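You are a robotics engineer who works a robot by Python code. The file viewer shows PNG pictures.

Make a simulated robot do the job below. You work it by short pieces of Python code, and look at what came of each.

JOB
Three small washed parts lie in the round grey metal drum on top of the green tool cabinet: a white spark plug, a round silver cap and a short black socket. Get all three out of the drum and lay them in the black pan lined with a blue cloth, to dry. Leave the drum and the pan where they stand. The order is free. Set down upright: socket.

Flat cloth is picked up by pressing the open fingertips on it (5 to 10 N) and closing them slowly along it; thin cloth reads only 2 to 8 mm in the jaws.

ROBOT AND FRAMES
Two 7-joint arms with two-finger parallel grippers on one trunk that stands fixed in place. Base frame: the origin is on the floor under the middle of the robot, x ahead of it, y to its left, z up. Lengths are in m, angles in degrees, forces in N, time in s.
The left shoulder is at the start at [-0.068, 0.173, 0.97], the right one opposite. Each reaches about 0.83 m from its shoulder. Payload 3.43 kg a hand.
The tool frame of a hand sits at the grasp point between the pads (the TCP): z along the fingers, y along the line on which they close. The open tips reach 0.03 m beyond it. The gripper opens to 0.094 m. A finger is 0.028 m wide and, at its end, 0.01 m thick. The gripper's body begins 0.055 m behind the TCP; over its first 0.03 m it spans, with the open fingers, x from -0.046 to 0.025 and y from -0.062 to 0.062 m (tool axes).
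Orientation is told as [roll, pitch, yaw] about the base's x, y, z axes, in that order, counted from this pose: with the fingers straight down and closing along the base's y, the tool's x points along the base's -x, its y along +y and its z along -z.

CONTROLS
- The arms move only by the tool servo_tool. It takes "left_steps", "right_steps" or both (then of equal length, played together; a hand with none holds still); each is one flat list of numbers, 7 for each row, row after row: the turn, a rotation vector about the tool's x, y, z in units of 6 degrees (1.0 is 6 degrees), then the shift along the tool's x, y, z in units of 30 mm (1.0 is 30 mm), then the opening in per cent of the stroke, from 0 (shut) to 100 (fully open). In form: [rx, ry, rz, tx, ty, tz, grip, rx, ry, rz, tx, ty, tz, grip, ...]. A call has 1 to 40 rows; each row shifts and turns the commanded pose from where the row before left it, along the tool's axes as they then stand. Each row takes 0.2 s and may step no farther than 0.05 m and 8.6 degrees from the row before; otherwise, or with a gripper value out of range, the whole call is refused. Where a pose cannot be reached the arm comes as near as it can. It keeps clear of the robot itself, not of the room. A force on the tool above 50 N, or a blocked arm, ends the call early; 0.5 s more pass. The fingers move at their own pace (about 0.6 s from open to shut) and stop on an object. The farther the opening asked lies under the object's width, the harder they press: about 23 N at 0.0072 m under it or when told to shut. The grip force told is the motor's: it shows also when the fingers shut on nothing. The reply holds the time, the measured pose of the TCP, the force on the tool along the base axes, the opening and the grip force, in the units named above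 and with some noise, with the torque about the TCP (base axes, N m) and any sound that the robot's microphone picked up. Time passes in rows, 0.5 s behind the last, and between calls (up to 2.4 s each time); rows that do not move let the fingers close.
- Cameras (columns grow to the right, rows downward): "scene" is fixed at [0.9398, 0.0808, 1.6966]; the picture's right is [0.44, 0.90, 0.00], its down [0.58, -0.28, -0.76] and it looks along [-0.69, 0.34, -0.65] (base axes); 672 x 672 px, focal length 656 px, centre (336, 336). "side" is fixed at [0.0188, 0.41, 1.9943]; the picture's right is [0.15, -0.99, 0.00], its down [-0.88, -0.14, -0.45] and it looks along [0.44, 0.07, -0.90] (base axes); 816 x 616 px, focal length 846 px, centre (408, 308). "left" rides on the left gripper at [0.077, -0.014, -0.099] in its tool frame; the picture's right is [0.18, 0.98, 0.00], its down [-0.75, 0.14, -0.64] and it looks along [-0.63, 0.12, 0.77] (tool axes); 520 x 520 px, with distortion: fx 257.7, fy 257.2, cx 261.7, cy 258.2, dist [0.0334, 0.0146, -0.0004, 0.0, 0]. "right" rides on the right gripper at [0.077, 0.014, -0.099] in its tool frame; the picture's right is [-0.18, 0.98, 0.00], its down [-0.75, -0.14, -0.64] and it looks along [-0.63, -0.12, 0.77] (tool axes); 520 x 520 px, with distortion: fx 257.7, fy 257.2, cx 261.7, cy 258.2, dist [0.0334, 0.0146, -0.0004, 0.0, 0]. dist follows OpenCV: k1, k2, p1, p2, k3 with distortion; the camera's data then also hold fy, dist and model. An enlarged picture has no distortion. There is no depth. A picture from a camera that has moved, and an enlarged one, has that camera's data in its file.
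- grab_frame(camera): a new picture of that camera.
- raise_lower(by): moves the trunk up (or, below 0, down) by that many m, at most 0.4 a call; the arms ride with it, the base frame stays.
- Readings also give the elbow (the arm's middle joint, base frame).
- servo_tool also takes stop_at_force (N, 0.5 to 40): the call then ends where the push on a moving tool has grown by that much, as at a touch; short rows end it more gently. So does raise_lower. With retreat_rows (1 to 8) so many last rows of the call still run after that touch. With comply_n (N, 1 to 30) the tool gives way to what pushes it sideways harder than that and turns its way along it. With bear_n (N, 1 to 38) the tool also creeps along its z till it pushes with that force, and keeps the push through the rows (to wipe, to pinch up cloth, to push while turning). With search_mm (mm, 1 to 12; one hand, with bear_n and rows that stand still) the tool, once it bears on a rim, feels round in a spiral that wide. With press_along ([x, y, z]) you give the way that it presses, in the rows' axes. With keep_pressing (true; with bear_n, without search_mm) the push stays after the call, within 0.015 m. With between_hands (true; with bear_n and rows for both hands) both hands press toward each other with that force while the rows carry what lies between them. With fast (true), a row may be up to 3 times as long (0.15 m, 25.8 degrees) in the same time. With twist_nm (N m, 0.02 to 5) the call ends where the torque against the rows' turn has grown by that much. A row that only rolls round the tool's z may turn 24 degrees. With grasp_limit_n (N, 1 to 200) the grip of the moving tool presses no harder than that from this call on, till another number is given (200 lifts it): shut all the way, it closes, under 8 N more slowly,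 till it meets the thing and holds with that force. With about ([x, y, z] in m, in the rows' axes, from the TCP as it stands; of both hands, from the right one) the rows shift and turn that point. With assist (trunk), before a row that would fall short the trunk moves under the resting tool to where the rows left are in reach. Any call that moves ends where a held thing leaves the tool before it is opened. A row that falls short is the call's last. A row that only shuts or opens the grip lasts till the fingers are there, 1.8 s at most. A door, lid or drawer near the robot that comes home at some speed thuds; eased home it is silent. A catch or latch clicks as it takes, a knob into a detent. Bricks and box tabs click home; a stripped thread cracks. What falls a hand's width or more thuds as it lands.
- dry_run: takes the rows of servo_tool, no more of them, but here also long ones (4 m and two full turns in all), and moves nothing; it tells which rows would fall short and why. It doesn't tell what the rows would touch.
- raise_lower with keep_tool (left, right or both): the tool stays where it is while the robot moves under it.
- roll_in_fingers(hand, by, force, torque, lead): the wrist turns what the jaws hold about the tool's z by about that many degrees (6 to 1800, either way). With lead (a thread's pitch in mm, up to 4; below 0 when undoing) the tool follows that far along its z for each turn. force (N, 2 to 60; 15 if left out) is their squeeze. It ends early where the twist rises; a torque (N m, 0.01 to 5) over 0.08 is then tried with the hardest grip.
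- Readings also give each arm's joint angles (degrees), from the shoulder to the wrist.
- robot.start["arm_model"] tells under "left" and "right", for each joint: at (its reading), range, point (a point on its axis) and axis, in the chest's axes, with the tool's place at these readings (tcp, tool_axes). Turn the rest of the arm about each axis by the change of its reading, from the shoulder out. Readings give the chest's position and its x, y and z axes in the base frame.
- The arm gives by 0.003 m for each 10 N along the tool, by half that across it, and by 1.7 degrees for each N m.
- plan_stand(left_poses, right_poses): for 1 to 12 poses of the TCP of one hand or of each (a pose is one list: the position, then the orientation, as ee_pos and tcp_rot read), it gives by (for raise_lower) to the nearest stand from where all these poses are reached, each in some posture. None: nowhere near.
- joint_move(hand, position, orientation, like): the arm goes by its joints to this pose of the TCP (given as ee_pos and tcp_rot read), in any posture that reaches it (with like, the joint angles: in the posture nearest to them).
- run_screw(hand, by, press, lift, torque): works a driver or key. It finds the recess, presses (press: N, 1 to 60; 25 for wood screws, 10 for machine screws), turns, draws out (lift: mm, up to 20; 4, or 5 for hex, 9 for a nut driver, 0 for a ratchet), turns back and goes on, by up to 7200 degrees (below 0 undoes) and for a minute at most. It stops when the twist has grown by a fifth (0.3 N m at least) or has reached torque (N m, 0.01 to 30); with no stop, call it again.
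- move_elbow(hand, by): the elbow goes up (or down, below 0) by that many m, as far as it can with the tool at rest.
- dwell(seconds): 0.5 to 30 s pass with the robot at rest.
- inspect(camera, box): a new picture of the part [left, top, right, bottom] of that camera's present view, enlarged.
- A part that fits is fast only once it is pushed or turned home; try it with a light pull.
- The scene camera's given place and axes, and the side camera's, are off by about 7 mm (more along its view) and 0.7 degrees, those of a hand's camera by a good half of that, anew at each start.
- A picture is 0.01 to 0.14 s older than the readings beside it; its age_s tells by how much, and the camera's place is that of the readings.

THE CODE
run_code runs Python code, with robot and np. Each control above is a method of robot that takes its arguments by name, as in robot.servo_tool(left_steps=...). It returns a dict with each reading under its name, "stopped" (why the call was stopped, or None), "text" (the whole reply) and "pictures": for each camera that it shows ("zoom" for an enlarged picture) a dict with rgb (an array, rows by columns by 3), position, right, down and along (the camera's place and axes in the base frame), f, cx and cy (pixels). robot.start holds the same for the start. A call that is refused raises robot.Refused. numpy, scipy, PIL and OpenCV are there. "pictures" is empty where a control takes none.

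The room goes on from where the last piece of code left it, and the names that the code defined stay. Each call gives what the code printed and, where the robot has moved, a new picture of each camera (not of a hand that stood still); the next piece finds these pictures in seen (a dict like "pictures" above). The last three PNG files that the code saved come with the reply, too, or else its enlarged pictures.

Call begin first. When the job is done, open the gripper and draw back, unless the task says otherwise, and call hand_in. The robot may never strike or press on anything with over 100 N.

Request:
begin()

```text
The code runs in /workdir/runs/start0.
clock: 0.0
left_ee_pos: [0.2512, 0.3472, 1.186]
left_tcp_rot: [-0.1, -0.1, 0.0]
left_contact_force: [-0.1, 0.5, -1.6]
left_moment: [-0.02, -0.02, -0.01]
left_grip_width: 0.0942
left_gripper_force: 0.0
left_joint angles: [8.6, -5.7, 6.6, 66.7, -19.6, 107.2, -11.5]
left_elbow: [-0.0159, 0.2795, 1.272]
right_ee_pos: [0.2929, 0.0496, 1.1861]
right_tcp_rot: [0.1, -0.1, 0.1]
right_contact_force: [-0.6, 0.1, -0.4]
right_moment: [0.01, -0.01, 0.01]
right_grip_width: 0.0941
right_gripper_force: 0.1
right_joint angles: [-52.2, 29.6, 0.2, 46.3, -21.5, 112.8, 43.8]
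right_elbow: [0.0956, -0.1227, 1.2455]
trunk travel left (down, up): [-0.248, 0.087]
chest position: [-0.0978, 0.0008, 0.975]
chest axes: [[0.9864, 0.0002, -0.1641], [-0.0002, 1.0, 0.0], [0.1641, 0.0, 0.9864]]
at 0 s; pictures: scene, right, left, side
```

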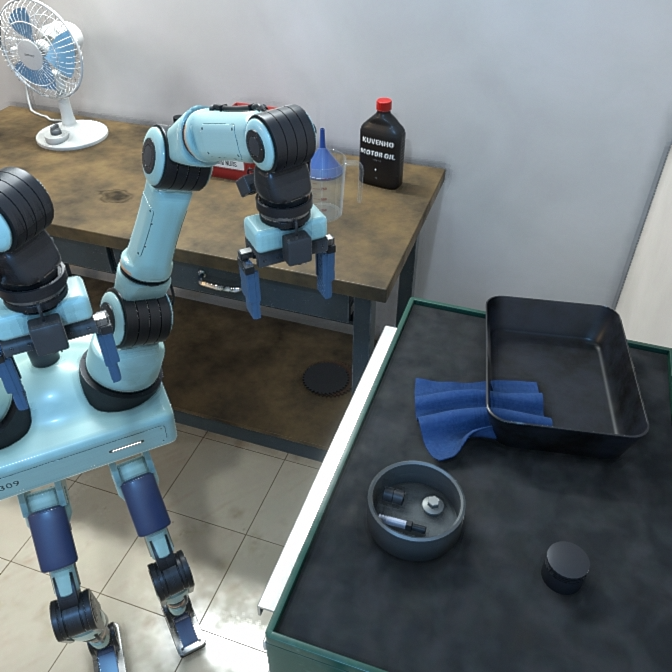

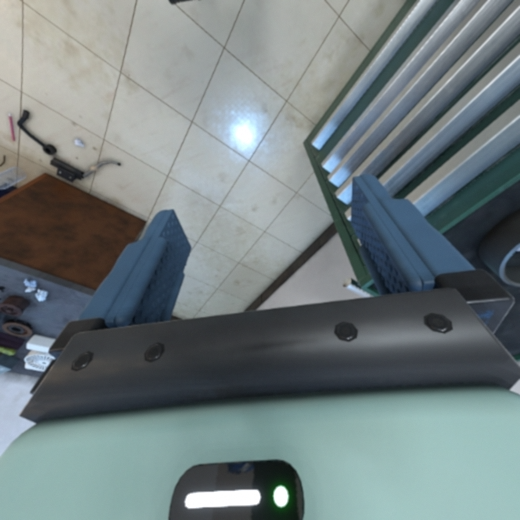

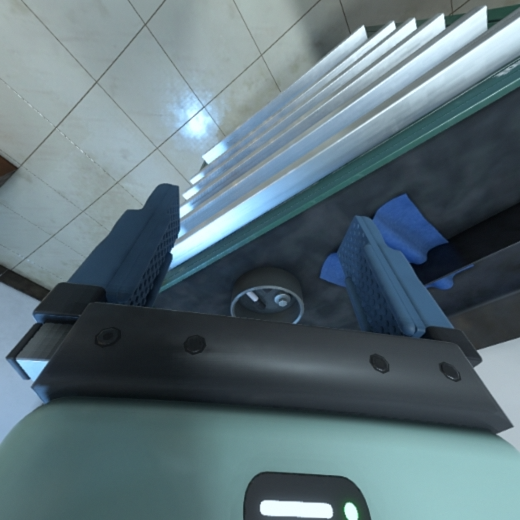

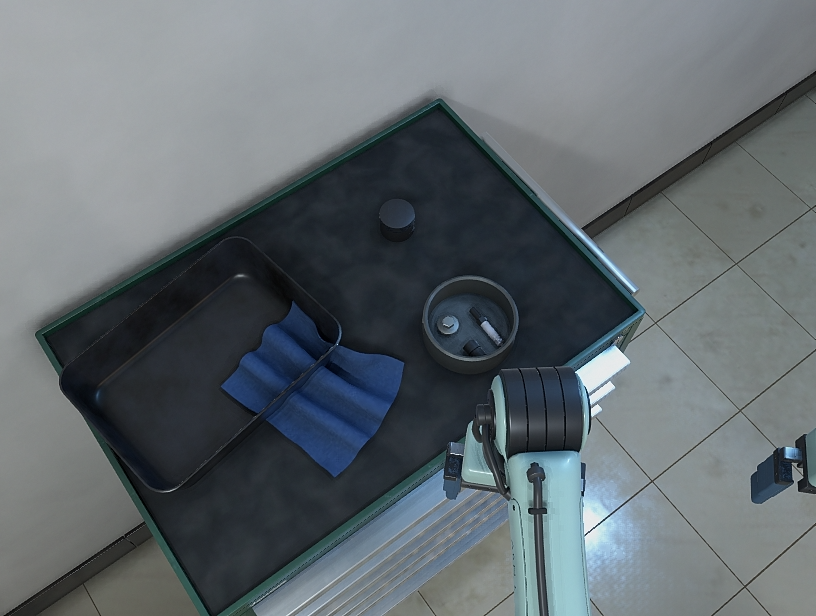

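```python
import json
from PIL import Image
print({k:(v if k not in('pictures','text') else None) for k,v in robot.start.items()})
for k,p in robot.start['pictures'].items():
    print(k,{a:(b if a!='rgb' else b.shape) for a,b in p.items()})
z1=robot.inspect(camera='scene',box=[350,440,490,580])
z2=robot.inspect(camera='side',box=[405,260,535,390])
z3=robot.inspect(camera='side',box=[40,200,420,520])
print(z1['pictures'].keys(), {a:(b if a!='rgb' else b.shape) for a,b in z1['pictures']['zoom'].items()})
```

```text
{'stopped': None, 'text': None, 'clock': 0.0, 'left_ee_pos': [0.2512, 0.3472, 1.186], 'left_tcp_rot': [-0.1, -0.1, 0.0], 'left_contact_force': [-0.1, 0.5, -1.6], 'left_moment': [-0.02, -0.02, -0.01], 'left_grip_width': 0.0942, 'left_gripper_force': 0.0, 'left_joint angles': [8.6, -5.7, 6.6, 66.7, -19.6, 107.2, -11.5], 'left_elbow': [-0.0159, 0.2795, 1.272], 'right_ee_pos': [0.2929, 0.0496, 1.1861], 'right_tcp_rot': [0.1, -0.1, 0.1], 'right_contact_force': [-0.6, 0.1, -0.4], 'right_moment': [0.01, -0.01, 0.01], 'right_grip_width': 0.0941, 'right_gripper_force': 0.1, 'right_joint angles': [-52.2, 29.6, 0.2, 46.3, -21.5, 112.8, 43.8], 'right_elbow': [0.0956, -0.1227, 1.2455], 'trunk travel left (down, up)': [-0.248, 0.087], 'chest position': [-0.0978, 0.0008, 0.975], 'chest axes': [[0.9864, 0.0002, -0.1641], [-0.0002, 1.0, 0.0], [0.1641, 0.0, 0.9864]], 'pictures': None, 'arm_model': {'left': {'at': [8.58, -5.7, 6.57, 66.73, -19.65, 107.21, -11.51], 'range': [[-129.0, 129.0], [-84.0, 118.0], [-147.0, 147.0], [2.0, 147.0], [-164.0, 164.0], [-115.0, 115.0], [-172.0, 172.0]], 'point': [[0.03, 0.1192, -0.1485], [0.03, 0.1734, 0.0], [0.0205, 0.2051, 0.0909], [0.0336, 0.2813, 0.3059], [0.0998, 0.3091, 0.3778], [0.2768, 0.3476, 0.468], [0.2883, 0.3476, 0.399]], 'axis':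 [[0.0, 0.3429, 0.9394], [-0.1492, 0.9289, -0.3391], [0.0983, -0.3273, -0.9398], [-0.0357, 0.9426, -0.332], [-0.8748, -0.1901, -0.4457], [-0.196, 0.98, -0.0331], [-0.1644, 0.0005, 0.9864]], 'slides': [False, False, False, False, False, False, False], 'tcp': [0.3105, 0.3475, 0.2658], 'tool_axes': [[-0.9864, 0.0007, -0.1644], [0.0008, 1.0, -0.0003], [0.1644, -0.0005, -0.9864]]}, 'right': {'at': [-52.2, 29.61, 0.23, 46.31, -21.54, 112.83, 43.82], 'range': [[-129.0, 129.0], [-84.0, 118.0], [-147.0, 147.0], [2.0, 147.0], [-164.0, 164.0], [-115.0, 115.0], [-172.0, 172.0]], 'point': [[0.03, -0.1192, -0.1485], [0.03, -0.1734, 0.0], [0.0593, -0.1668, 0.0919], [0.1464, -0.1223, 0.2984], [0.1976, -0.0798, 0.3752], [0.3174, 0.0493, 0.4748], [0.3289, 0.0493, 0.4058]], 'axis': [[0.0, 0.3429, -0.9394], [-0.7902, 0.5757, 0.2101], [0.3028, 0.0686, 0.9506], [-0.7923, 0.5725, 0.211], [0.5922, 0.6381, 0.4921], [-0.683, 0.7215, -0.1138], [0.1644, 0.0, -0.9864]], 'slides': [False, False, False, False, False, False, False], 'tcp': [0.3511, 0.0493, 0.2726], 'tool_axes': [[-0.9864, 0.0, -0.1644], [0.0, 1.0, 0.0], [0.1644, 0.0, -0.9864]]}}}
scene {'position': array([0.9398, 0.0808, 1.6966]), 'right': array([0.441 , 0.8975, 0.    ]), 'down': array([ 0.5798, -0.2849, -0.7633]), 'along': array([-0.6851,  0.3366, -0.646 ]), 'f': 656.4, 'cx': 336.0, 'cy': 336.0, 'age_s': 0.049, 'rgb': (672, 672, 3)}
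right {'position': array([0.2147, 0.062 , 1.2852]), 'right': array([0.1835, 0.983 , 0.0016]), 'down': array([ 0.7536, -0.1417,  0.6419]), 'along': array([ 0.6312, -0.1166, -0.7669]), 'f': 257.7, 'cx': 261.7, 'cy': 258.2, 'fy': 257.2, 'dist': array([ 0.0334,  0.0146, -0.0004,  0.    ,  0.    ]), 'model': 'radial', 'age_s': 0.028, 'rgb': (520, 520, 3)}
left {'position': array([0.1742, 0.3328, 1.2842]), 'right': array([-1.839e-01,  9.829e-01, -6.000e-04]), 'down': array([0.7536, 0.1414, 0.6419]), 'along': array([ 0.6311,  0.1175, -0.7668]), 'f': 257.7, 'cx': 261.7, 'cy': 258.2, 'fy': 257.2, 'dist': array([ 0.0334,  0.0146, -0.0004,  0.    ,  0.    ]), 'model': 'radial', 'age_s': 0.032, 'rgb': (520, 520, 3)}
side {'position': array([0.0188, 0.41  , 1.9943]), 'right': array([ 0.1536, -0.9881,  0.    ]), 'down': array([-0.8844, -0.1375, -0.4459]), 'along': array([ 0.4406,  0.0685, -0.8951]), 'f': 846.2, 'cx': 408.0, 'cy': 308.0, 'age_s': 0.09, 'rgb': (616, 816, 3)}
dict_keys(['zoom']) {'position': array([0.9398, 0.0808, 1.6966]), 'right': array([0.441 , 0.8975, 0.    ]), 'down': array([ 0.5798, -0.2849, -0.7633]), 'along': array([-0.6851,  0.3366, -0.646 ]), 'f': 3150.9, 'cx': -67.2, 'cy': -499.2, 'age_s': 0.049, 'rgb': (672, 672, 3)}
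at 0 s; pictures: 002_zoom.png, 003_zoom.png, 004_zoom.png
```

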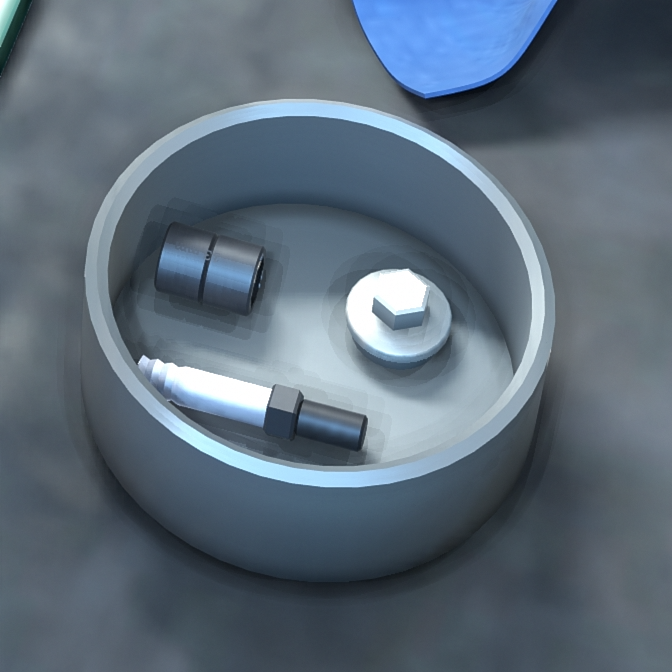

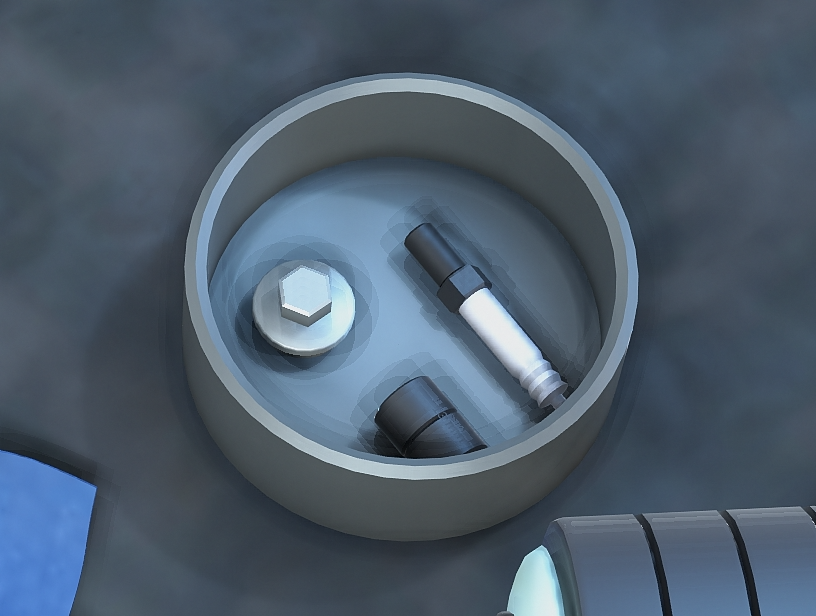

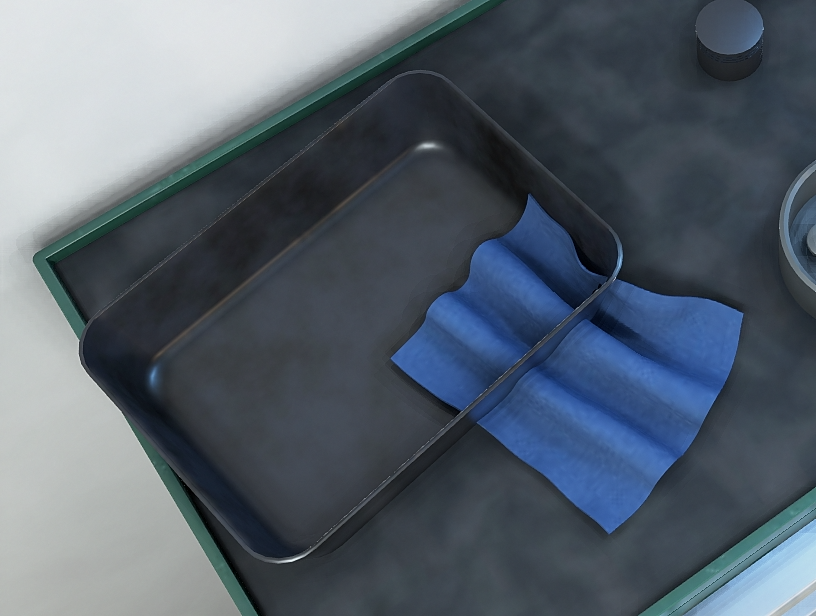

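```python
import cv2
from scipy.spatial.transform import Rotation as Rot
from scipy.optimize import least_squares
np.set_printoptions(precision=4,suppress=True)
def ray(p,u,v):
    if 'dist' in p and p.get('dist') is not None:
        K=np.array([[p['f'],0,p['cx']],[0,p.get('fy',p['f']),p['cy']],[0,0,1]])
        x,y=cv2.undistortPoints(np.array([[[u,v]]],float),K,np.array(p['dist']))[0,0]
    else:
        x=(u-p['cx'])/p['f'];y=(v-p['cy'])/p['f']
    d=np.array(p['along'])+x*np.array(p['right'])+y*np.array(p['down'])
    return np.array(p['position']),d/np.linalg.norm(d)
def proj(p,X):
    X=np.atleast_2d(X)-np.array(p['position'])
    z=X@p['along'];x=X@p['right']/z;y=X@p['down']/z
    if 'dist' in p and p.get('dist') is not None:
        k1,k2,p1,p2,k3=p['dist'];r2=x*x+y*y;s=1+k1*r2+k2*r2**2+k3*r2**3
        x,y=x*s+2*p1*x*y+p2*(r2+2*x*x),y*s+p1*(r2+2*y*y)+2*p2*x*y
    return np.c_[p['cx']+p['f']*x,p['cy']+p.get('fy',p['f'])*y]
def tri(*obs):
    A=np.zeros((3,3));b=np.zeros(3);rs=[]
    for p,u,v in obs:
        o,d=ray(p,u,v);M=np.eye(3)-np.outer(d,d);A+=M;b+=M@o;rs.append((o,M))
    X=np.linalg.solve(A,b)
    return X,[round(float(np.linalg.norm(M@(X-o))),4) for o,M in rs]
def onz(p,u,v,z):
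    o,d=ray(p,u,v);return o+d*(z-o[2])/d[2]
Z1=z1['pictures']['zoom'];Z2=z2['pictures']['zoom'];Z3=z3['pictures']['zoom']
S0=robot.start['pictures']
print('cap top',tri((Z1,401,291),(Z2,306,290)))
print('plug thread end',tri((Z1,364,433),(Z2,416,233)))
print('plug hex',tri((Z1,285,410),(Z2,463,289)))
print('plug tip',tri((Z1,143,364),(Z2,558,400)))
print('drum rim c',tri((Z1,320,292),(Z2,411,275)))
print('socket',tri((Z1,208,268),(Z2,435,430)))
print('cab corner',tri((S0['scene'],412,298),(S0['side'],205,640)))
print('cab corner2',tri((S0['scene'],268,632),(S0['side'],644,311)))
print('black cyl',tri((S0['scene'],567,559),(S0['side'],397,213)))
print('cloth corner',tri((S0['scene'],415,379),(S0['side'],335,477)))
print('cloth corner',tri((S0['scene'],439,460),(S0['side'],405,362)))
print('cloth corner',tri((S0['scene'],537,382),(S0['side'],221,386)))
print('pan rim',tri((S0['scene'],490,299),(S0['side'],166,491)))
print('pan rim',tri((S0['scene'],645,433),(S0['side'],236,237)))
z4=robot.inspect(camera='scene',box=[400,250,672,522]);Z4=z4['pictures']['zoom']
```

```text
cap top (array([0.5195, 0.4329, 0.9548]), [0.0009, 0.0009])
plug thread end (array([0.5481, 0.4038, 0.9437]), [0.001, 0.001])
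plug hex (array([0.5323, 0.3881, 0.9436]), [0.001, 0.001])
plug tip (array([0.5018, 0.3586, 0.9441]), [0.0025, 0.0025])
drum rim c (array([0.5202, 0.4039, 0.9729]), [0.0012, 0.0012])
socket (array([0.4847, 0.3909, 0.948 ]), [0.001, 0.001])
cab corner (array([0.0775, 0.6664, 0.9198]), [0.004, 0.004])
cab corner2 (array([0.5823, 0.1675, 0.9429]), [0.001, 0.001])
black cyl (array([0.6719, 0.5276, 0.9683]), [0.0001, 0.0001])
cloth corner (array([0.2891, 0.5466, 0.9344]), [0.0007, 0.0007])
cloth corner (array([0.4563, 0.4834, 0.9427]), [0.0015, 0.0015])
cloth corner (array([0.3867, 0.721 , 0.9374]), [0.0015, 0.0015])
pan rim (array([0.226 , 0.7343, 0.996 ]), [0.0008, 0.0008])
pan rim (array([0.5801, 0.7368, 1.0005]), [0.0014, 0.0014])
at 0 s; pictures: 005_zoom.png
```

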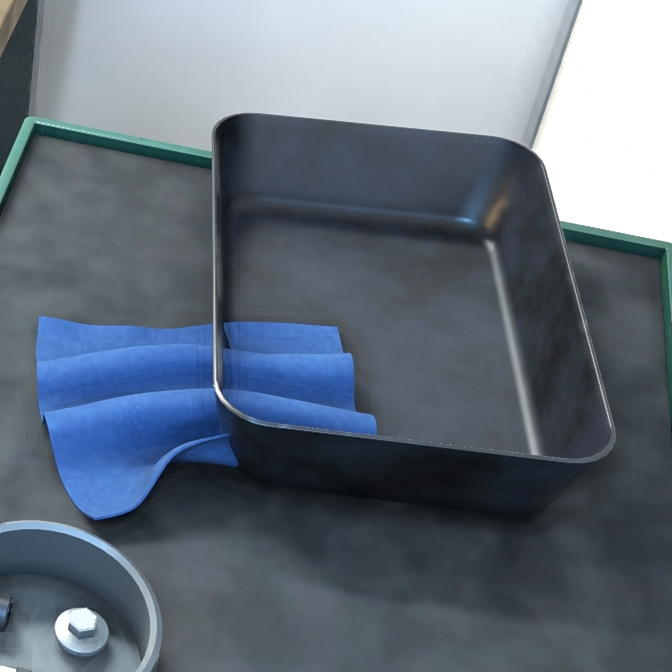

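```python
R0=np.diag([-1.,1,-1])
def rpy2R(rpy): return Rot.from_euler('xyz',rpy,degrees=True).as_matrix()@R0
def R2rpy(R): return Rot.from_matrix(R@R0.T).as_euler('xyz',degrees=True)
def ori(az,tilt,roll=0):
    # fingers lean toward azimuth az by tilt; roll about tool z
    return Rot.from_euler('z',az,degrees=True).as_matrix()@Rot.from_euler('y',-tilt,degrees=True).as_matrix()@R0@Rot.from_euler('z',roll,degrees=True).as_matrix()
for P in ([0.485,0.39,0.97],[0.52,0.433,0.97],[0.53,0.385,0.97],[0.40,0.72,0.97],[0.33,0.74,0.97],[0.45,0.70,0.97]):
    az=np.degrees(np.arctan2(P[1]-0.173,P[0]+0.068))
    for t in (0,10,20,30,45):
        r=robot.plan_stand(left_poses=[list(P)+list(R2rpy(ori(az,t)))])
        print(P,t,r['text'][:200])
```

```text
[0.485, 0.39, 0.97] 0 by: None
[0.485, 0.39, 0.97] 10 by: None
[0.485, 0.39, 0.97] 20 by: 0.0
[0.485, 0.39, 0.97] 30 by: 0.0
[0.485, 0.39, 0.97] 45 by: 0.0
[0.52, 0.433, 0.97] 0 by: None
[0.52, 0.433, 0.97] 10 by: None
[0.52, 0.433, 0.97] 20 by: None
[0.52, 0.433, 0.97] 30 by: 0.0
[0.52, 0.433, 0.97] 45 by: 0.0
[0.53, 0.385, 0.97] 0 by: None
[0.53, 0.385, 0.97] 10 by: None
[0.53, 0.385, 0.97] 20 by: None
[0.53, 0.385, 0.97] 30 by: 0.0
[0.53, 0.385, 0.97] 45 by: 0.0
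[0.4, 0.72, 0.97] 0 by: None
[0.4, 0.72, 0.97] 10 by: None
[0.4, 0.72, 0.97] 20 by: None
[0.4, 0.72, 0.97] 30 by: None
[0.4, 0.72, 0.97] 45 by: 0.0
[0.33, 0.74, 0.97] 0 by: None
[0.33, 0.74, 0.97] 10 by: None
[0.33, 0.74, 0.97] 20 by: None
[0.33, 0.74, 0.97] 30 by: None
[0.33, 0.74, 0.97] 45 by: 0.0
[0.45, 0.7, 0.97] 0 by: None
[0.45, 0.7, 0.97] 10 by: None
[0.45, 0.7, 0.97] 20 by: None
[0.45, 0.7, 0.97] 30 by: None
[0.45, 0.7, 0.97] 45 by: None
at 0 s; pictures: scene, side
```

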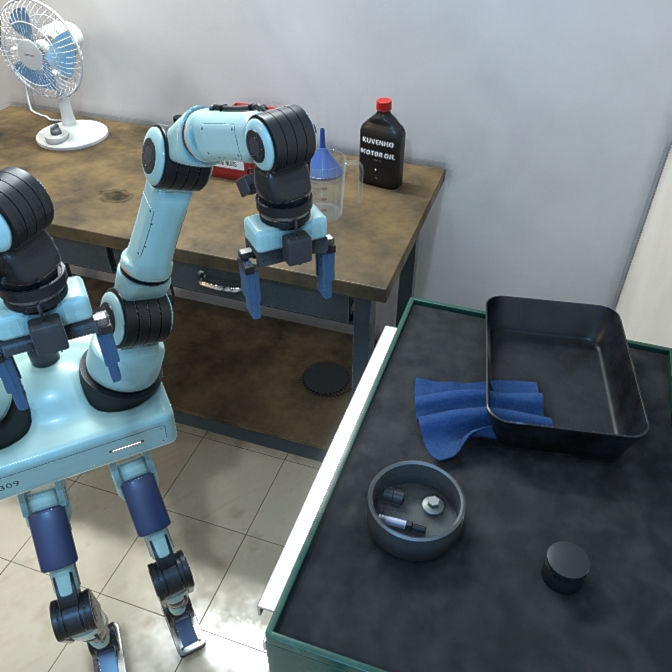

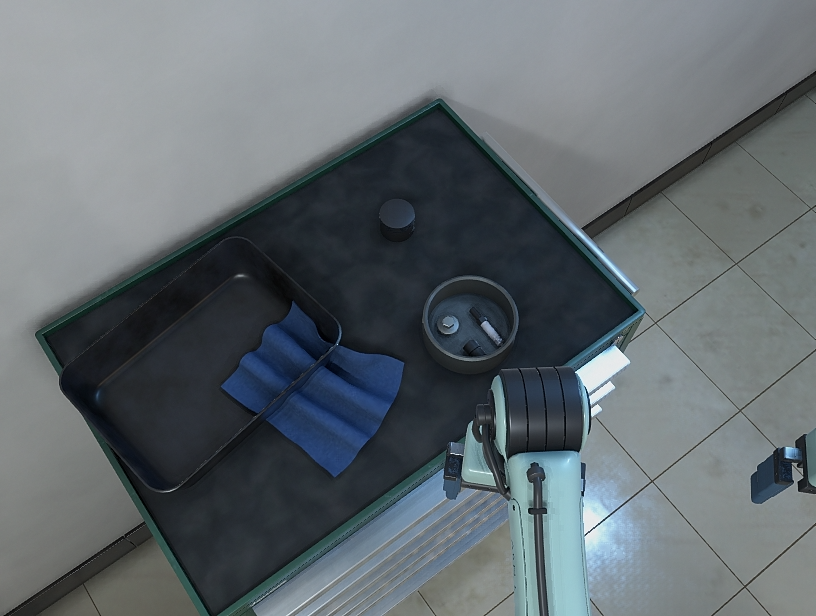

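```python
def show(r,keys=('left_ee_pos','left_tcp_rot','left_contact_force','left_grip_width','left_gripper_force','left_joint angles')):
    print(' | '.join(f"{k.replace('left_','')}={r.get(k)}" for k in keys),'| stopped:',r.get('stopped'))
def shoulder(r):
    A=np.array(r['chest axes']).T
    return np.array(r['chest position'])+A@np.array([0.03,0.1734,0])
for by in (0.04,0.045,-0.085,-0.05,-0.04):
    r=robot.raise_lower(by=by)
    print(by,r['chest position'],r['chest axes'][0],shoulder(r),r['trunk travel left (down, up)'],r['left_ee_pos'],r['stopped'])
r=robot.raise_lower(by=0.09)
print(r['text'])
```

```text
0.04 [-0.0831, 0.0008, 1.0166] [0.9908, 0.0, -0.135] [-0.0534  0.1742  1.0125] [-0.288, 0.047] [0.2512, 0.3474, 1.2254] None
0.045 [-0.0526, -0.0004, 1.0603] [0.9975, 0.0, -0.0712] [-0.0227  0.173   1.0581] [-0.333, 0.002] [0.2501, 0.3475, 1.271] None
-0.085 [-0.0971, 0.0005, 0.976] [0.9865, 0.0, -0.1637] [-0.0675  0.1739  0.9711] [-0.248, 0.087] [0.2525, 0.3477, 1.1863] None
-0.05 [-0.1057, 0.0012, 0.9284] [0.9831, 0.0, -0.1831] [-0.0762  0.1746  0.9229] [-0.198, 0.137] [0.2523, 0.3472, 1.1364] None
-0.04 [-0.1087, -0.0005, 0.8902] [0.9806, 0.0, -0.1961] [-0.0793  0.1729  0.8843] [-0.158, 0.177] [0.2509, 0.3486, 1.096] None
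clock: 8.8
left_ee_pos: [0.2512, 0.3474, 1.1848]
left_tcp_rot: [-0.2, -0.2, 0.1]
left_contact_force: [-0.4, -0.7, -0.3]
left_moment: [-0.02, 0.02, -0.02]
left_grip_width: 0.0942
left_gripper_force: 0.0
left_joint angles: [3.3, -5.8, 2.0, 66.9, -20.0, 107.2, -11.0]
left_elbow: [-0.0122, 0.2834, 1.2693]
right_ee_pos: [0.2927, 0.0502, 1.1858]
right_tcp_rot: [-0.2, -0.2, 0.0]
right_contact_force: [0.1, 0.5, 0.5]
right_moment: [-0.03, -0.04, 0.03]
right_grip_width: 0.0941
right_gripper_force: 0.0
right_joint angles: [-53.5, 29.6, -2.3, 46.5, -20.6, 112.5, 43.2]
right_elbow: [0.0919, -0.1207, 1.2458]
trunk travel left (down, up): [-0.248, 0.087]
chest position: [-0.0993, -0.0013, 0.9751]
chest axes: [[0.9865, 0.0, -0.1638], [0.0, 1.0, -0.0001], [0.1638, 0.0001, 0.9865]]
at 9 s; pictures: scene, side
```

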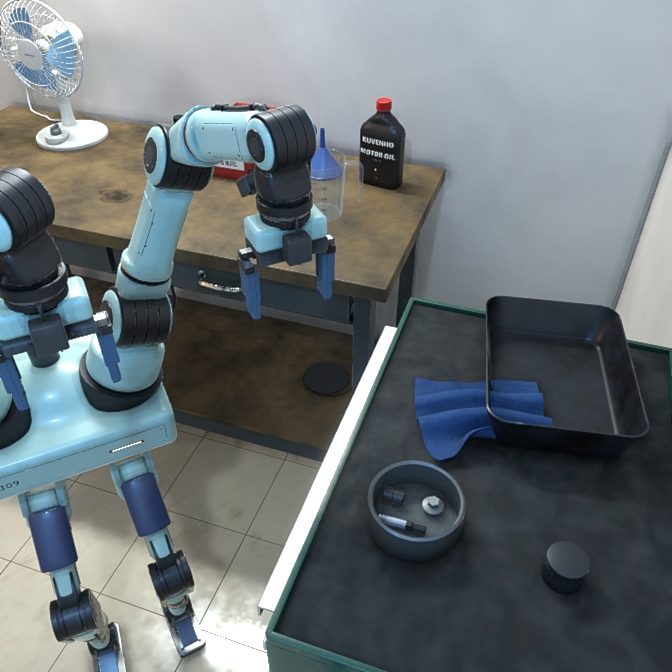

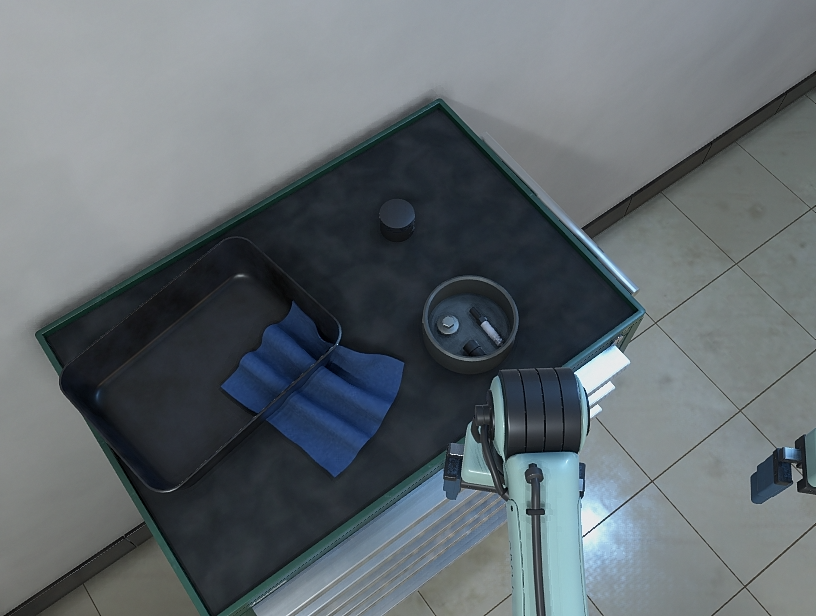

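```python
r=robot.raise_lower(by=0.087); LAST=r
print(r['chest position'],r['chest axes'],r['trunk travel left (down, up)']); show(r)
AM=robot.start['arm_model']['left']
def fk_chest(q,am=AM):
    Rm=np.eye(3);t=np.zeros(3);pts=[]
    for i in range(7):
        a=np.array(am['axis'][i]);a=a/np.linalg.norm(a);p=np.array(am['point'][i])
        pts.append(Rm@p+t)
        Ri=Rot.from_rotvec(a*np.radians(q[i]-am['at'][i])).as_matrix()
        t=Rm@(p-Ri@p)+t;Rm=Rm@Ri
    return Rm@np.array(am['tcp'])+t,Rm@np.array(am['tool_axes']).T,np.array(pts)
def fk(q,rd=None,am=AM):
    rd=rd or LAST
    A=np.array(rd['chest axes']).T;c=np.array(rd['chest position'])
    p,R,pts=fk_chest(q,am)
    return A@p+c,A@R,pts@A.T+c
p,R,pts=fk(r['left_joint angles']);print(p,R2rpy(R));print(pts)
lo=np.array([a for a,b in AM['range']]);hi=np.array([b for a,b in AM['range']])
def ik(P,Rt,q0,margin=1.0,w=1e-5):
    q0=np.clip(np.array(q0,float),lo+margin+1e-3,hi-margin-1e-3)
    def f(q):
        p,R,_=fk(q)
        return np.r_[p-P,0.2*Rot.from_matrix(R@Rt.T).as_rotvec(),w*(q-q0)]
    s=least_squares(f,q0,bounds=(lo+margin,hi-margin))
    e=f(s.x)
    return s.x,np.linalg.norm(e[:3]),np.degrees(np.linalg.norm(e[3:6])/0.2)
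for P in ([0.485,0.39,0.97],[0.52,0.433,0.97],[0.53,0.385,0.97],[0.40,0.72,0.97],[0.33,0.74,0.97],[0.45,0.70,0.97]):
    az=np.degrees(np.arctan2(P[1]-0.173,P[0]+0.022))
    for t in (0,10,20,30,45):
        q,e1,e2=ik(np.array(P),ori(az,t),r['left_joint angles'])
        print(P,t,np.round(q),round(e1,4),round(e2,1), robot.plan_stand(left_poses=[list(P)+list(R2rpy(ori(az,t)))])['text'][:100])
```

```text
[-0.0526, 0.0016, 1.0624] [[0.9976, 0.0, -0.0687], [0.0, 1.0, -0.0001], [0.0687, 0.0001, 0.9976]] [-0.335, 0.0]
ee_pos=[0.25, 0.349, 1.2729] | tcp_rot=[0.1, 0.1, 0.1] | contact_force=[0.2, -0.3, -0.1] | grip_width=0.0942 | gripper_force=0.1 | joint angles=[4.1, -9.6, 0.4, 77.6, -20.4, 105.7, -10.9] | stopped: None
[0.2492 0.3498 1.2722] [-0.0447  0.199   0.1315]
[[-0.0329  0.1208  0.9122]
 [-0.0227  0.175   1.0603]
 [-0.0325  0.2067  1.1512]
 [-0.0204  0.2846  1.3656]
 [ 0.0586  0.3126  1.4231]
 [ 0.25    0.3499  1.4771]
 [ 0.2497  0.3499  1.4072]]
[0.485, 0.39, 0.97] 0 [ 14.  37.  -5.  64. -16.  69.   9.] 0.0 0.0 by: 0.0
[0.485, 0.39, 0.97] 10 [ 13.  30.  -6.  78. -19.  53.  12.] 0.0 0.0 by: 0.0
[0.485, 0.39, 0.97] 20 [ 10.  25.  -9.  89. -23.  38.  17.] 0.0 0.0 by: 0.0
[0.485, 0.39, 0.97] 30 [  3.  22. -18.  99. -30.  21.  25.] 0.0 0.0 by: 0.0
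[0.485, 0.39, 0.97] 45 [  43.   21.   30.  111. -111.   25.   95.] 0.0 0.0 by: 0.0
[0.52, 0.433, 0.97] 0 [ 19.  51.  -2.  36. -16.  83.   5.] 0.0 0.0 by: None
[0.52, 0.433, 0.97] 10 [ 17.  40.  -5.  58. -16.  62.   8.] 0.0 0.0 by: 0.0
[0.52, 0.433, 0.97] 20 [ 15.  33.  -7.  73. -19.  44.  12.] 0.0 0.0 by: 0.0
[0.52, 0.433, 0.97] 30 [ 11.  29. -13.  85. -23.  27.  17.] 0.0 0.0 by: 0.0
[0.52, 0.433, 0.97] 45 [ 29.  25.  10.  98. -96.  17.  83.] 0.0 0.0 by: 0.0
[0.53, 0.385, 0.97] 0 [ 14.  48.  -3.  44. -17.  79.   7.] 0.0 0.0 by: None
[0.53, 0.385, 0.97] 10 [ 12.  39.  -4.  63. -18.  60.  10.] 0.0 0.0 by: 0.0
[0.53, 0.385, 0.97] 20 [ 10.  33.  -7.  77. -22.  43.  14.] 0.0 0.0 by: 0.0
[0.53, 0.385, 0.97] 30 [  6.  29. -14.  88. -26.  26.  20.] 0.0 0.0 by: 0.0
[0.53, 0.385, 0.97] 45 [  30.   26.   18.  101. -101.   21.   85.] 0.0 0.0 by: 0.0
[0.4, 0.72, 0.97] 0 [48. 56. -3. 13. -8. 82.  1.] 0.0367 10.8 by: None
[0.4, 0.72, 0.97] 10 [ 48.  56.   1.  13. -12.  77.   2.] 0.0193 5.6 by: None
[0.4, 0.72, 0.97] 20 [ 48.  56.   2.  13. -12.  72.   2.] 0.0019 0.6 by: None
[0.4, 0.72, 0.97] 30 [45. 40. -7. 49. -7. 43.  3.] 0.0 0.0 by: 0.0
[0.4, 0.72, 0.97] 45 [ 41.  33. -13.  71.  -7.  14.   6.] 0.0 0.0 by: 0.0
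[0.33, 0.74, 0.97] 0 [54. 55. -1. 13. -8. 86.  1.] 0.0253 7.4 by: None
[0.33, 0.74, 0.97] 10 [ 55.  55.   3.  13. -11.  81.   1.] 0.0079 2.3 by: None
[0.33, 0.74, 0.97] 20 [52. 41. -6. 42. -4. 58.  2.] 0.0 0.0 by: None
[0.33, 0.74, 0.97] 30 [ 49.  33. -11.  61.  -3.  37.   2.] 0.0 0.0 by: 0.0
[0.33, 0.74, 0.97] 45 [ 46.  28. -14.  79.  -5.  10.   4.] 0.0 0.0 by: 0.0
[0.45, 0.7, 0.97] 0 [43. 57. -5. 13. -7. 80.  1.] 0.0448 13.1 by: None
[0.45, 0.7, 0.97] 10 [ 44.  57.  -0.  13. -12.  75.   2.] 0.0275 8.0 by: None
[0.45, 0.7, 0.97] 20 [ 44.  58.   3.  13. -15.  69.   2.] 0.0102 2.9 by: None
[0.45, 0.7, 0.97] 30 [ 42.  47.  -4.  37. -10.  49.   4.] 0.0 0.0 by: None
[0.45, 0.7, 0.97] 45 [ 38.  37. -12.  64.  -9.  18.   7.] 0.0 0.0 by: 0.0
at 11 s; pictures: scene, right, left, side
```

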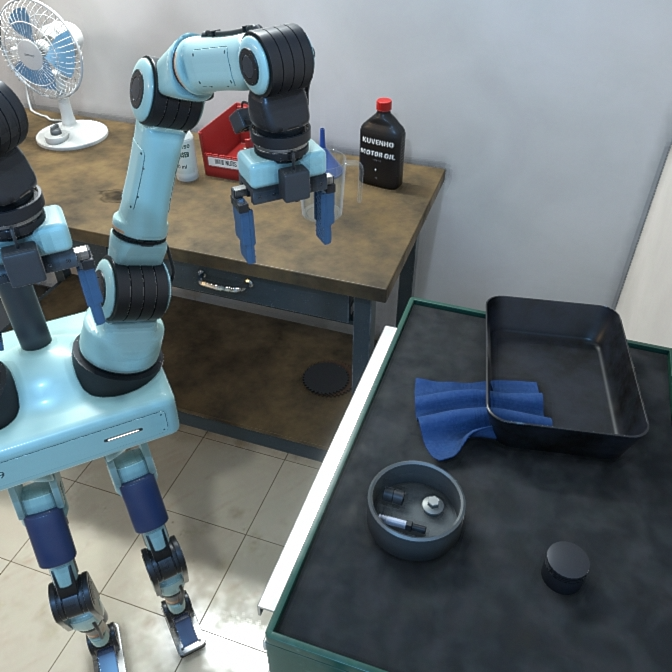

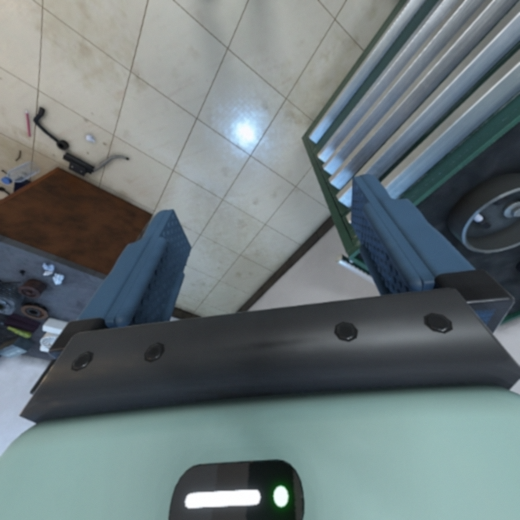

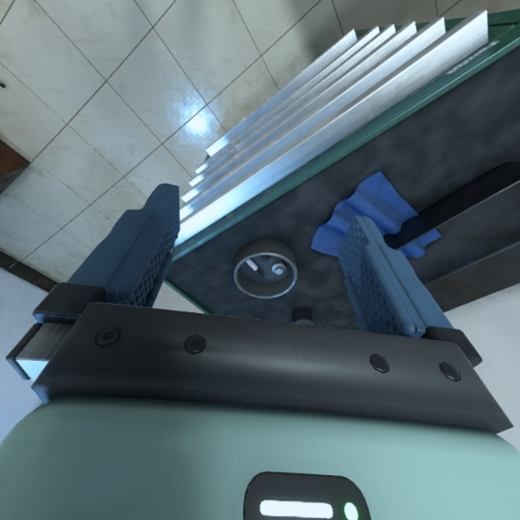

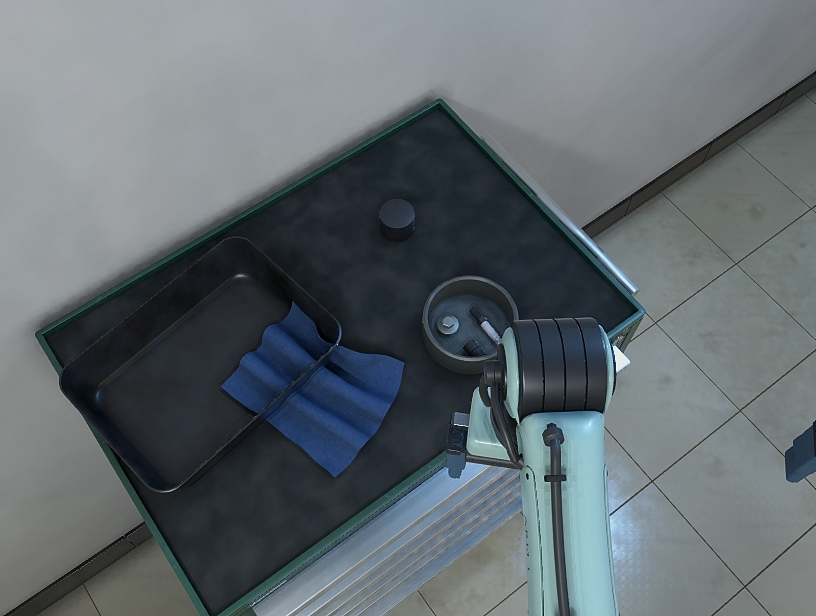

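```python
GRIP=100.
def cur(r=None):
    r=r or LAST
    return np.array(r['left_ee_pos'],float),rpy2R(r['left_tcp_rot'])
def rows_between(p0,Ra,p1,Rb,grip,step=0.02,astep=5.,nmin=1):
    rv=Rot.from_matrix(Ra.T@Rb).as_rotvec()
    n=int(max(nmin,np.ceil(np.linalg.norm(p1-p0)/step),np.ceil(np.degrees(np.linalg.norm(rv))/astep)))
    rows=[];R=Ra.copy()
    for i in range(n):
        d=R.T@((p1-p0)/n)
        rows.append(list(np.degrees(rv)/n/6)+list(d/0.03)+[grip])
        R=R@Rot.from_rotvec(rv/n).as_matrix()
    return rows
def flat(rows): return [float(x) for r in rows for x in r]
def servo(rows,**kw):
    global LAST
    for i in range(0,len(rows),40):
        r=robot.servo_tool(left_steps=flat(rows[i:i+40]),**kw);LAST=r
        if r['stopped']: break
    return r
def go(P=None,R=None,grip=None,step=0.02,astep=5.,hold=0,quiet=False,**kw):
    global GRIP
    p0,Ra=cur()
    P=p0 if P is None else np.array(P,float);R=Ra if R is None else R
    if grip is not None: GRIP=grip
    rows=rows_between(p0,Ra,P,R,GRIP,step,astep)+[[0,0,0,0,0,0,GRIP]]*hold
    r=servo(rows,**kw)
    p,Rm=cur()
    if not quiet:
        show(r);print('   err mm',np.round((p-P)*1000,1),'deg',round(np.degrees(Rot.from_matrix(Rm@R.T).magnitude()),2))
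    return r
def dry(P,R):
    p0,Ra=cur()
    rows=rows_between(p0,Ra,np.array(P,float),R,GRIP,0.03,8)
    return robot.dry_run(left_steps=flat(rows))['text']
VIEWS=[]
def snap(name=None,cam='left'):
    global LAST
    r=robot.grab_frame(camera=cam)
    p=dict(r['pictures'][cam]);
    rd=r if 'left_ee_pos' in r else LAST
    p['tcp']=cur(rd);p['name']=name
    VIEWS.append(p);return p
print(dry([0.50,0.40,1.06],ori(20,10)))
r=go([0.50,0.40,1.06],ori(20,10),step=0.025,hold=2)
print(r['text'])
```

```text
every row is in reach
ee_pos=[0.502, 0.3995, 1.0605] | tcp_rot=[-0.2, -10.0, 20.1] | contact_force=[-0.6, -0.1, 0.2] | grip_width=0.0942 | gripper_force=0.0 | joint angles=[10.8, 30.0, -5.9, 60.4, -16.1, 70.5, 5.1] | stopped: None
   err mm [ 2.  -0.5  0.5] deg 0.21
clock: 14.2
left_ee_pos: [0.502, 0.3995, 1.0605]
left_tcp_rot: [-0.2, -10.0, 20.1]
left_contact_force: [-0.6, -0.1, 0.2]
left_mean force: [0.66, 0.11, -0.04]
left_moment: [-0.01, -0.02, -0.01]
left_grip_width: 0.0942
left_gripper_force: 0.0
left_joint angles: [10.8, 30.0, -5.9, 60.4, -16.1, 70.5, 5.1]
left_elbow: [0.187, 0.2987, 1.2785]
right_ee_pos: [0.2929, 0.0492, 1.2716]
right_tcp_rot: [-0.1, 0.1, 0.1]
right_contact_force: [-1.0, -0.9, -0.5]
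right_mean force: [-0.11, -0.45, -0.09]
right_moment: [-0.03, 0.0, -0.01]
right_grip_width: 0.0941
right_gripper_force: 0.1
right_joint angles: [-51.5, 24.2, 0.4, 61.9, -16.3, 107.0, 48.1]
right_elbow: [0.1035, -0.1502, 1.3571]
left joints allow a turn about the tool's z of: [190.0, -180.0]
trunk travel left (down, up): [-0.335, 0.0]
chest position: [-0.0503, 0.0005, 1.0633]
chest axes: [[0.9976, 0.0, -0.0698], [0.0, 1.0, 0.0], [0.0698, 0.0, 0.9976]]
at 14 s; pictures: scene, left, side
```

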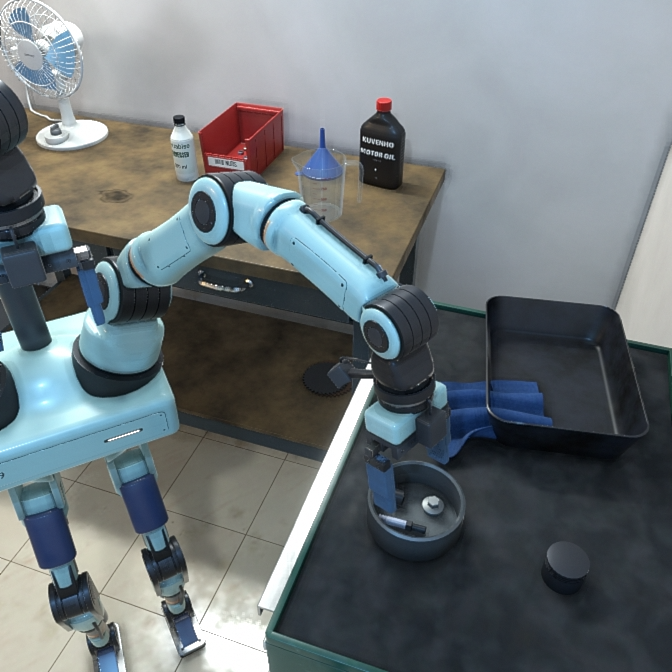

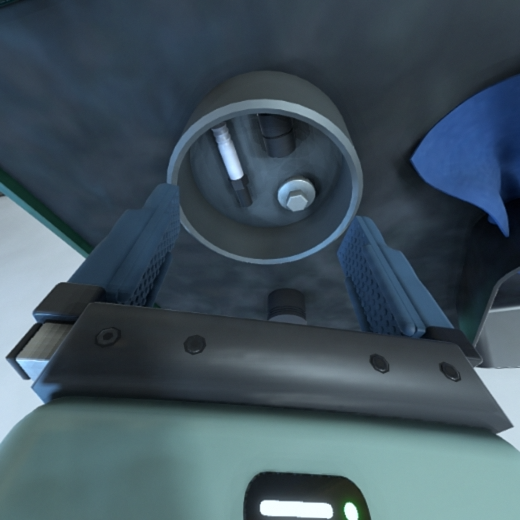

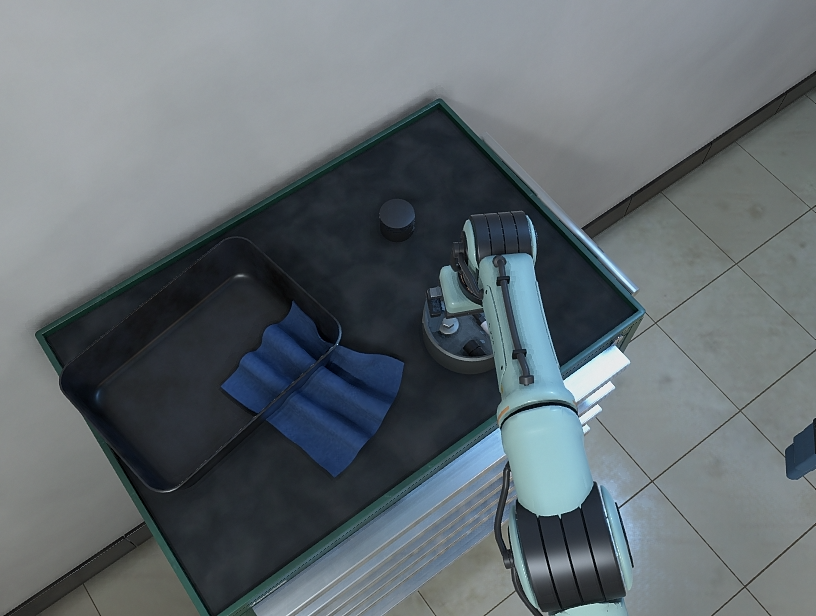

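```python
ZV={}
def zoomat(X,half,name,cam='left'):
    r=robot.grab_frame(camera=cam);p=r['pictures'][cam]
    u,v=proj(p,np.array(X,float))[0]
    H,W=p['rgb'].shape[:2]
    l=int(np.clip(u-half,0,W-2*half));t=int(np.clip(v-half,0,H-2*half))
    z=robot.inspect(camera=cam,box=[l,t,l+2*half,t+2*half])
    q=dict(z['pictures']['zoom']);q['tcp']=cur(z) if 'left_ee_pos' in z else cur();q['full']=p
    ZV[name]=q
    return q
def save(name,q=None,scale=1.5):
    q=q or ZV[name]
    im=Image.fromarray(q['rgb'])
    im.save(name+'.png')
DC=np.array([0.52,0.404,0.955])
a=zoomat(DC,105,'A');print({k:v for k,v in a.items() if k not in('rgb','full')})
go([0.53,0.41,1.045],ori(20,12,-90),astep=8,hold=2)
b=zoomat(DC,115,'B')
go([0.515,0.40,1.045],ori(20,14,-170),astep=8,hold=2)
c=zoomat(DC,115,'C')
```

```text
{'position': array([0.4205, 0.3528, 1.1448]), 'right': array([-0.5042,  0.8628, -0.0353]), 'down': array([0.5449, 0.3496, 0.7621]), 'along': array([ 0.6699,  0.3651, -0.6464]), 'f': 642.0, 'cx': 259.1, 'cy': 479.5, 'age_s': 0.041, 'tcp': (array([0.502 , 0.3995, 1.0605]), array([[-0.9248, -0.3431,  0.1643],
       [-0.3384,  0.9393,  0.0564],
       [-0.1736, -0.0034, -0.9848]]))}
ee_pos=[0.5314, 0.407, 1.0456] | tcp_rot=[-11.9, -0.3, 109.8] | contact_force=[1.0, 0.0, -0.3] | grip_width=0.0942 | gripper_force=0.1 | joint angles=[4.1, 37.1, -22.2, 52.8, -3.9, 69.2, 88.6] | stopped: None
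   err mm [ 1.4 -3.   0.6] deg 0.37
ee_pos=[0.5142, 0.4006, 1.0445] | tcp_rot=[-2.2, 13.8, -170.0] | contact_force=[0.0, -0.3, -1.0] | grip_width=0.0942 | gripper_force=0.1 | joint angles=[-7.3, 33.9, -39.3, 64.6, 6.3, 61.6, 163.5] | stopped: None
   err mm [-0.8  0.6 -0.5] deg 0.36
at 20 s; pictures: scene, left, side, 080_zoom.png, 083_zoom.png, 086_zoom.png
```

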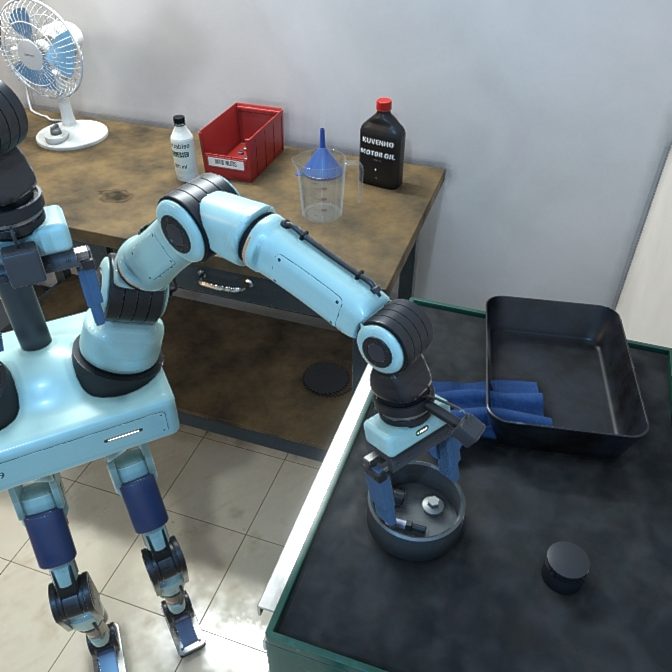

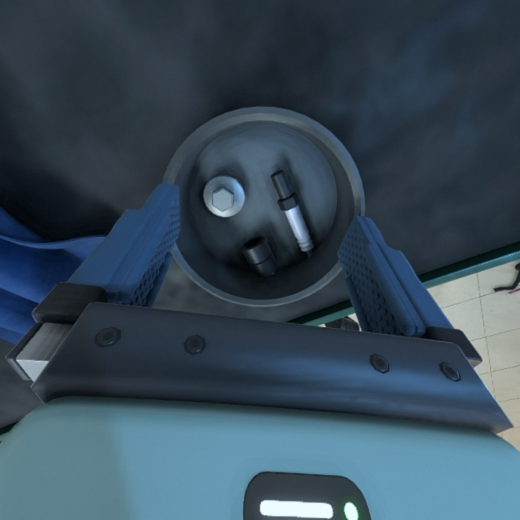

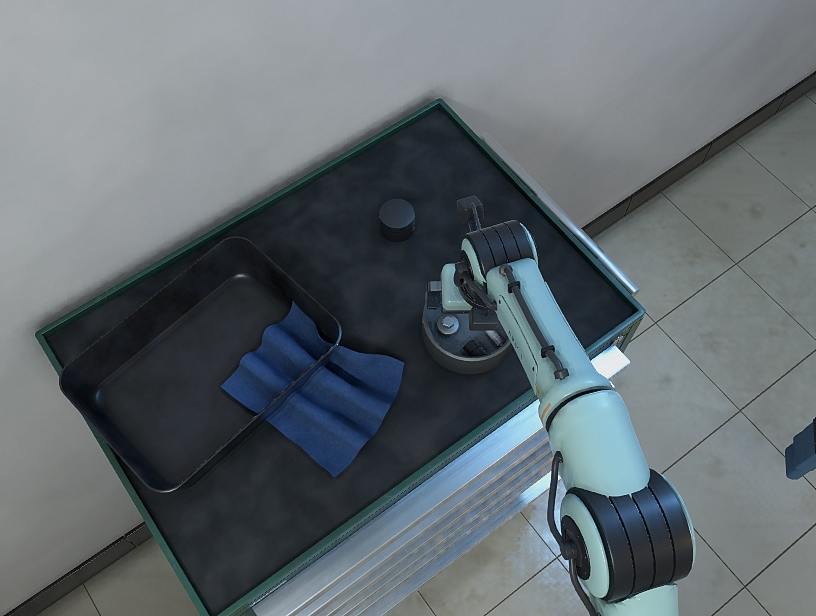

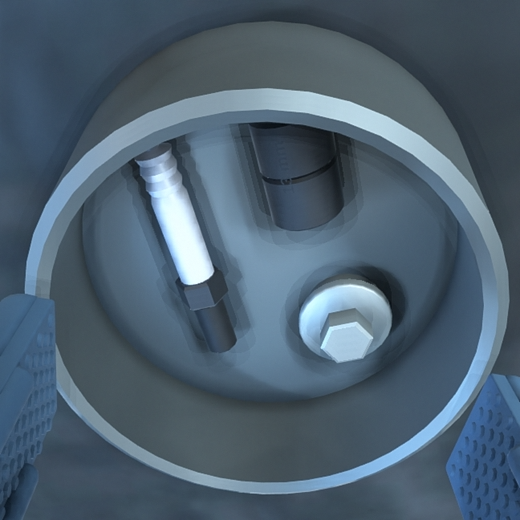

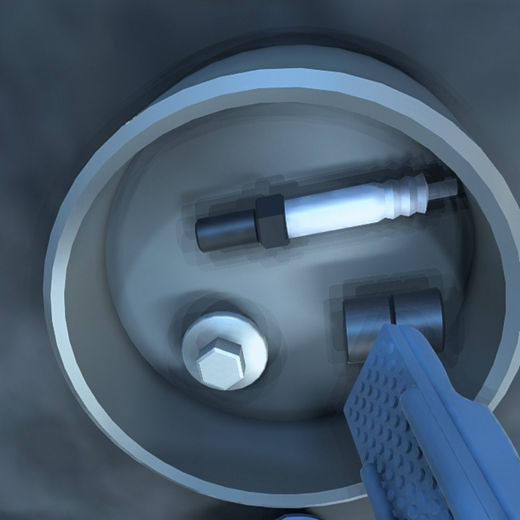

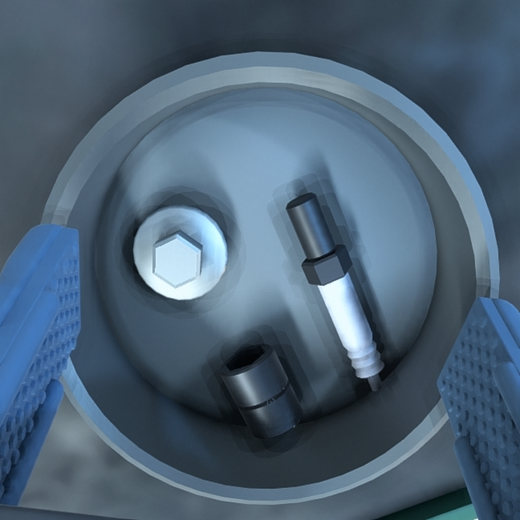

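```python
A,B,C=ZV['A'],ZV['B'],ZV['C']
print('cap top',tri((A,347,341),(B,220,370),(C,176,261)))
print('plug hex',tri((A,202,291),(B,272,220),(C,325,265)))
print('plug thread end',tri((A,222,345),(B,199,236),(C,301,201)))
print('sock groove',tri((A,300,170),(B,394,325),(C,263,392)))
s1=zoomat([0.485,0.391,0.947],32,'Cs')
s2=zoomat([0.52,0.433,0.947],32,'Cc')
z=robot.inspect(camera='side',box=[455,330,495,365])
```

```text
cap top (array([0.5149, 0.4308, 0.986 ]), [0.0014, 0.0009, 0.0019])
plug hex (array([0.5283, 0.3869, 0.9763]), [0.002, 0.0014, 0.0012])
plug thread end (array([0.5432, 0.4017, 0.9768]), [0.0017, 0.0008, 0.0018])
sock groove (array([0.4814, 0.3905, 0.9806]), [0.0029, 0.0018, 0.0018])
at 20 s; pictures: 089_zoom.png, 091_zoom.png, 092_zoom.png
```

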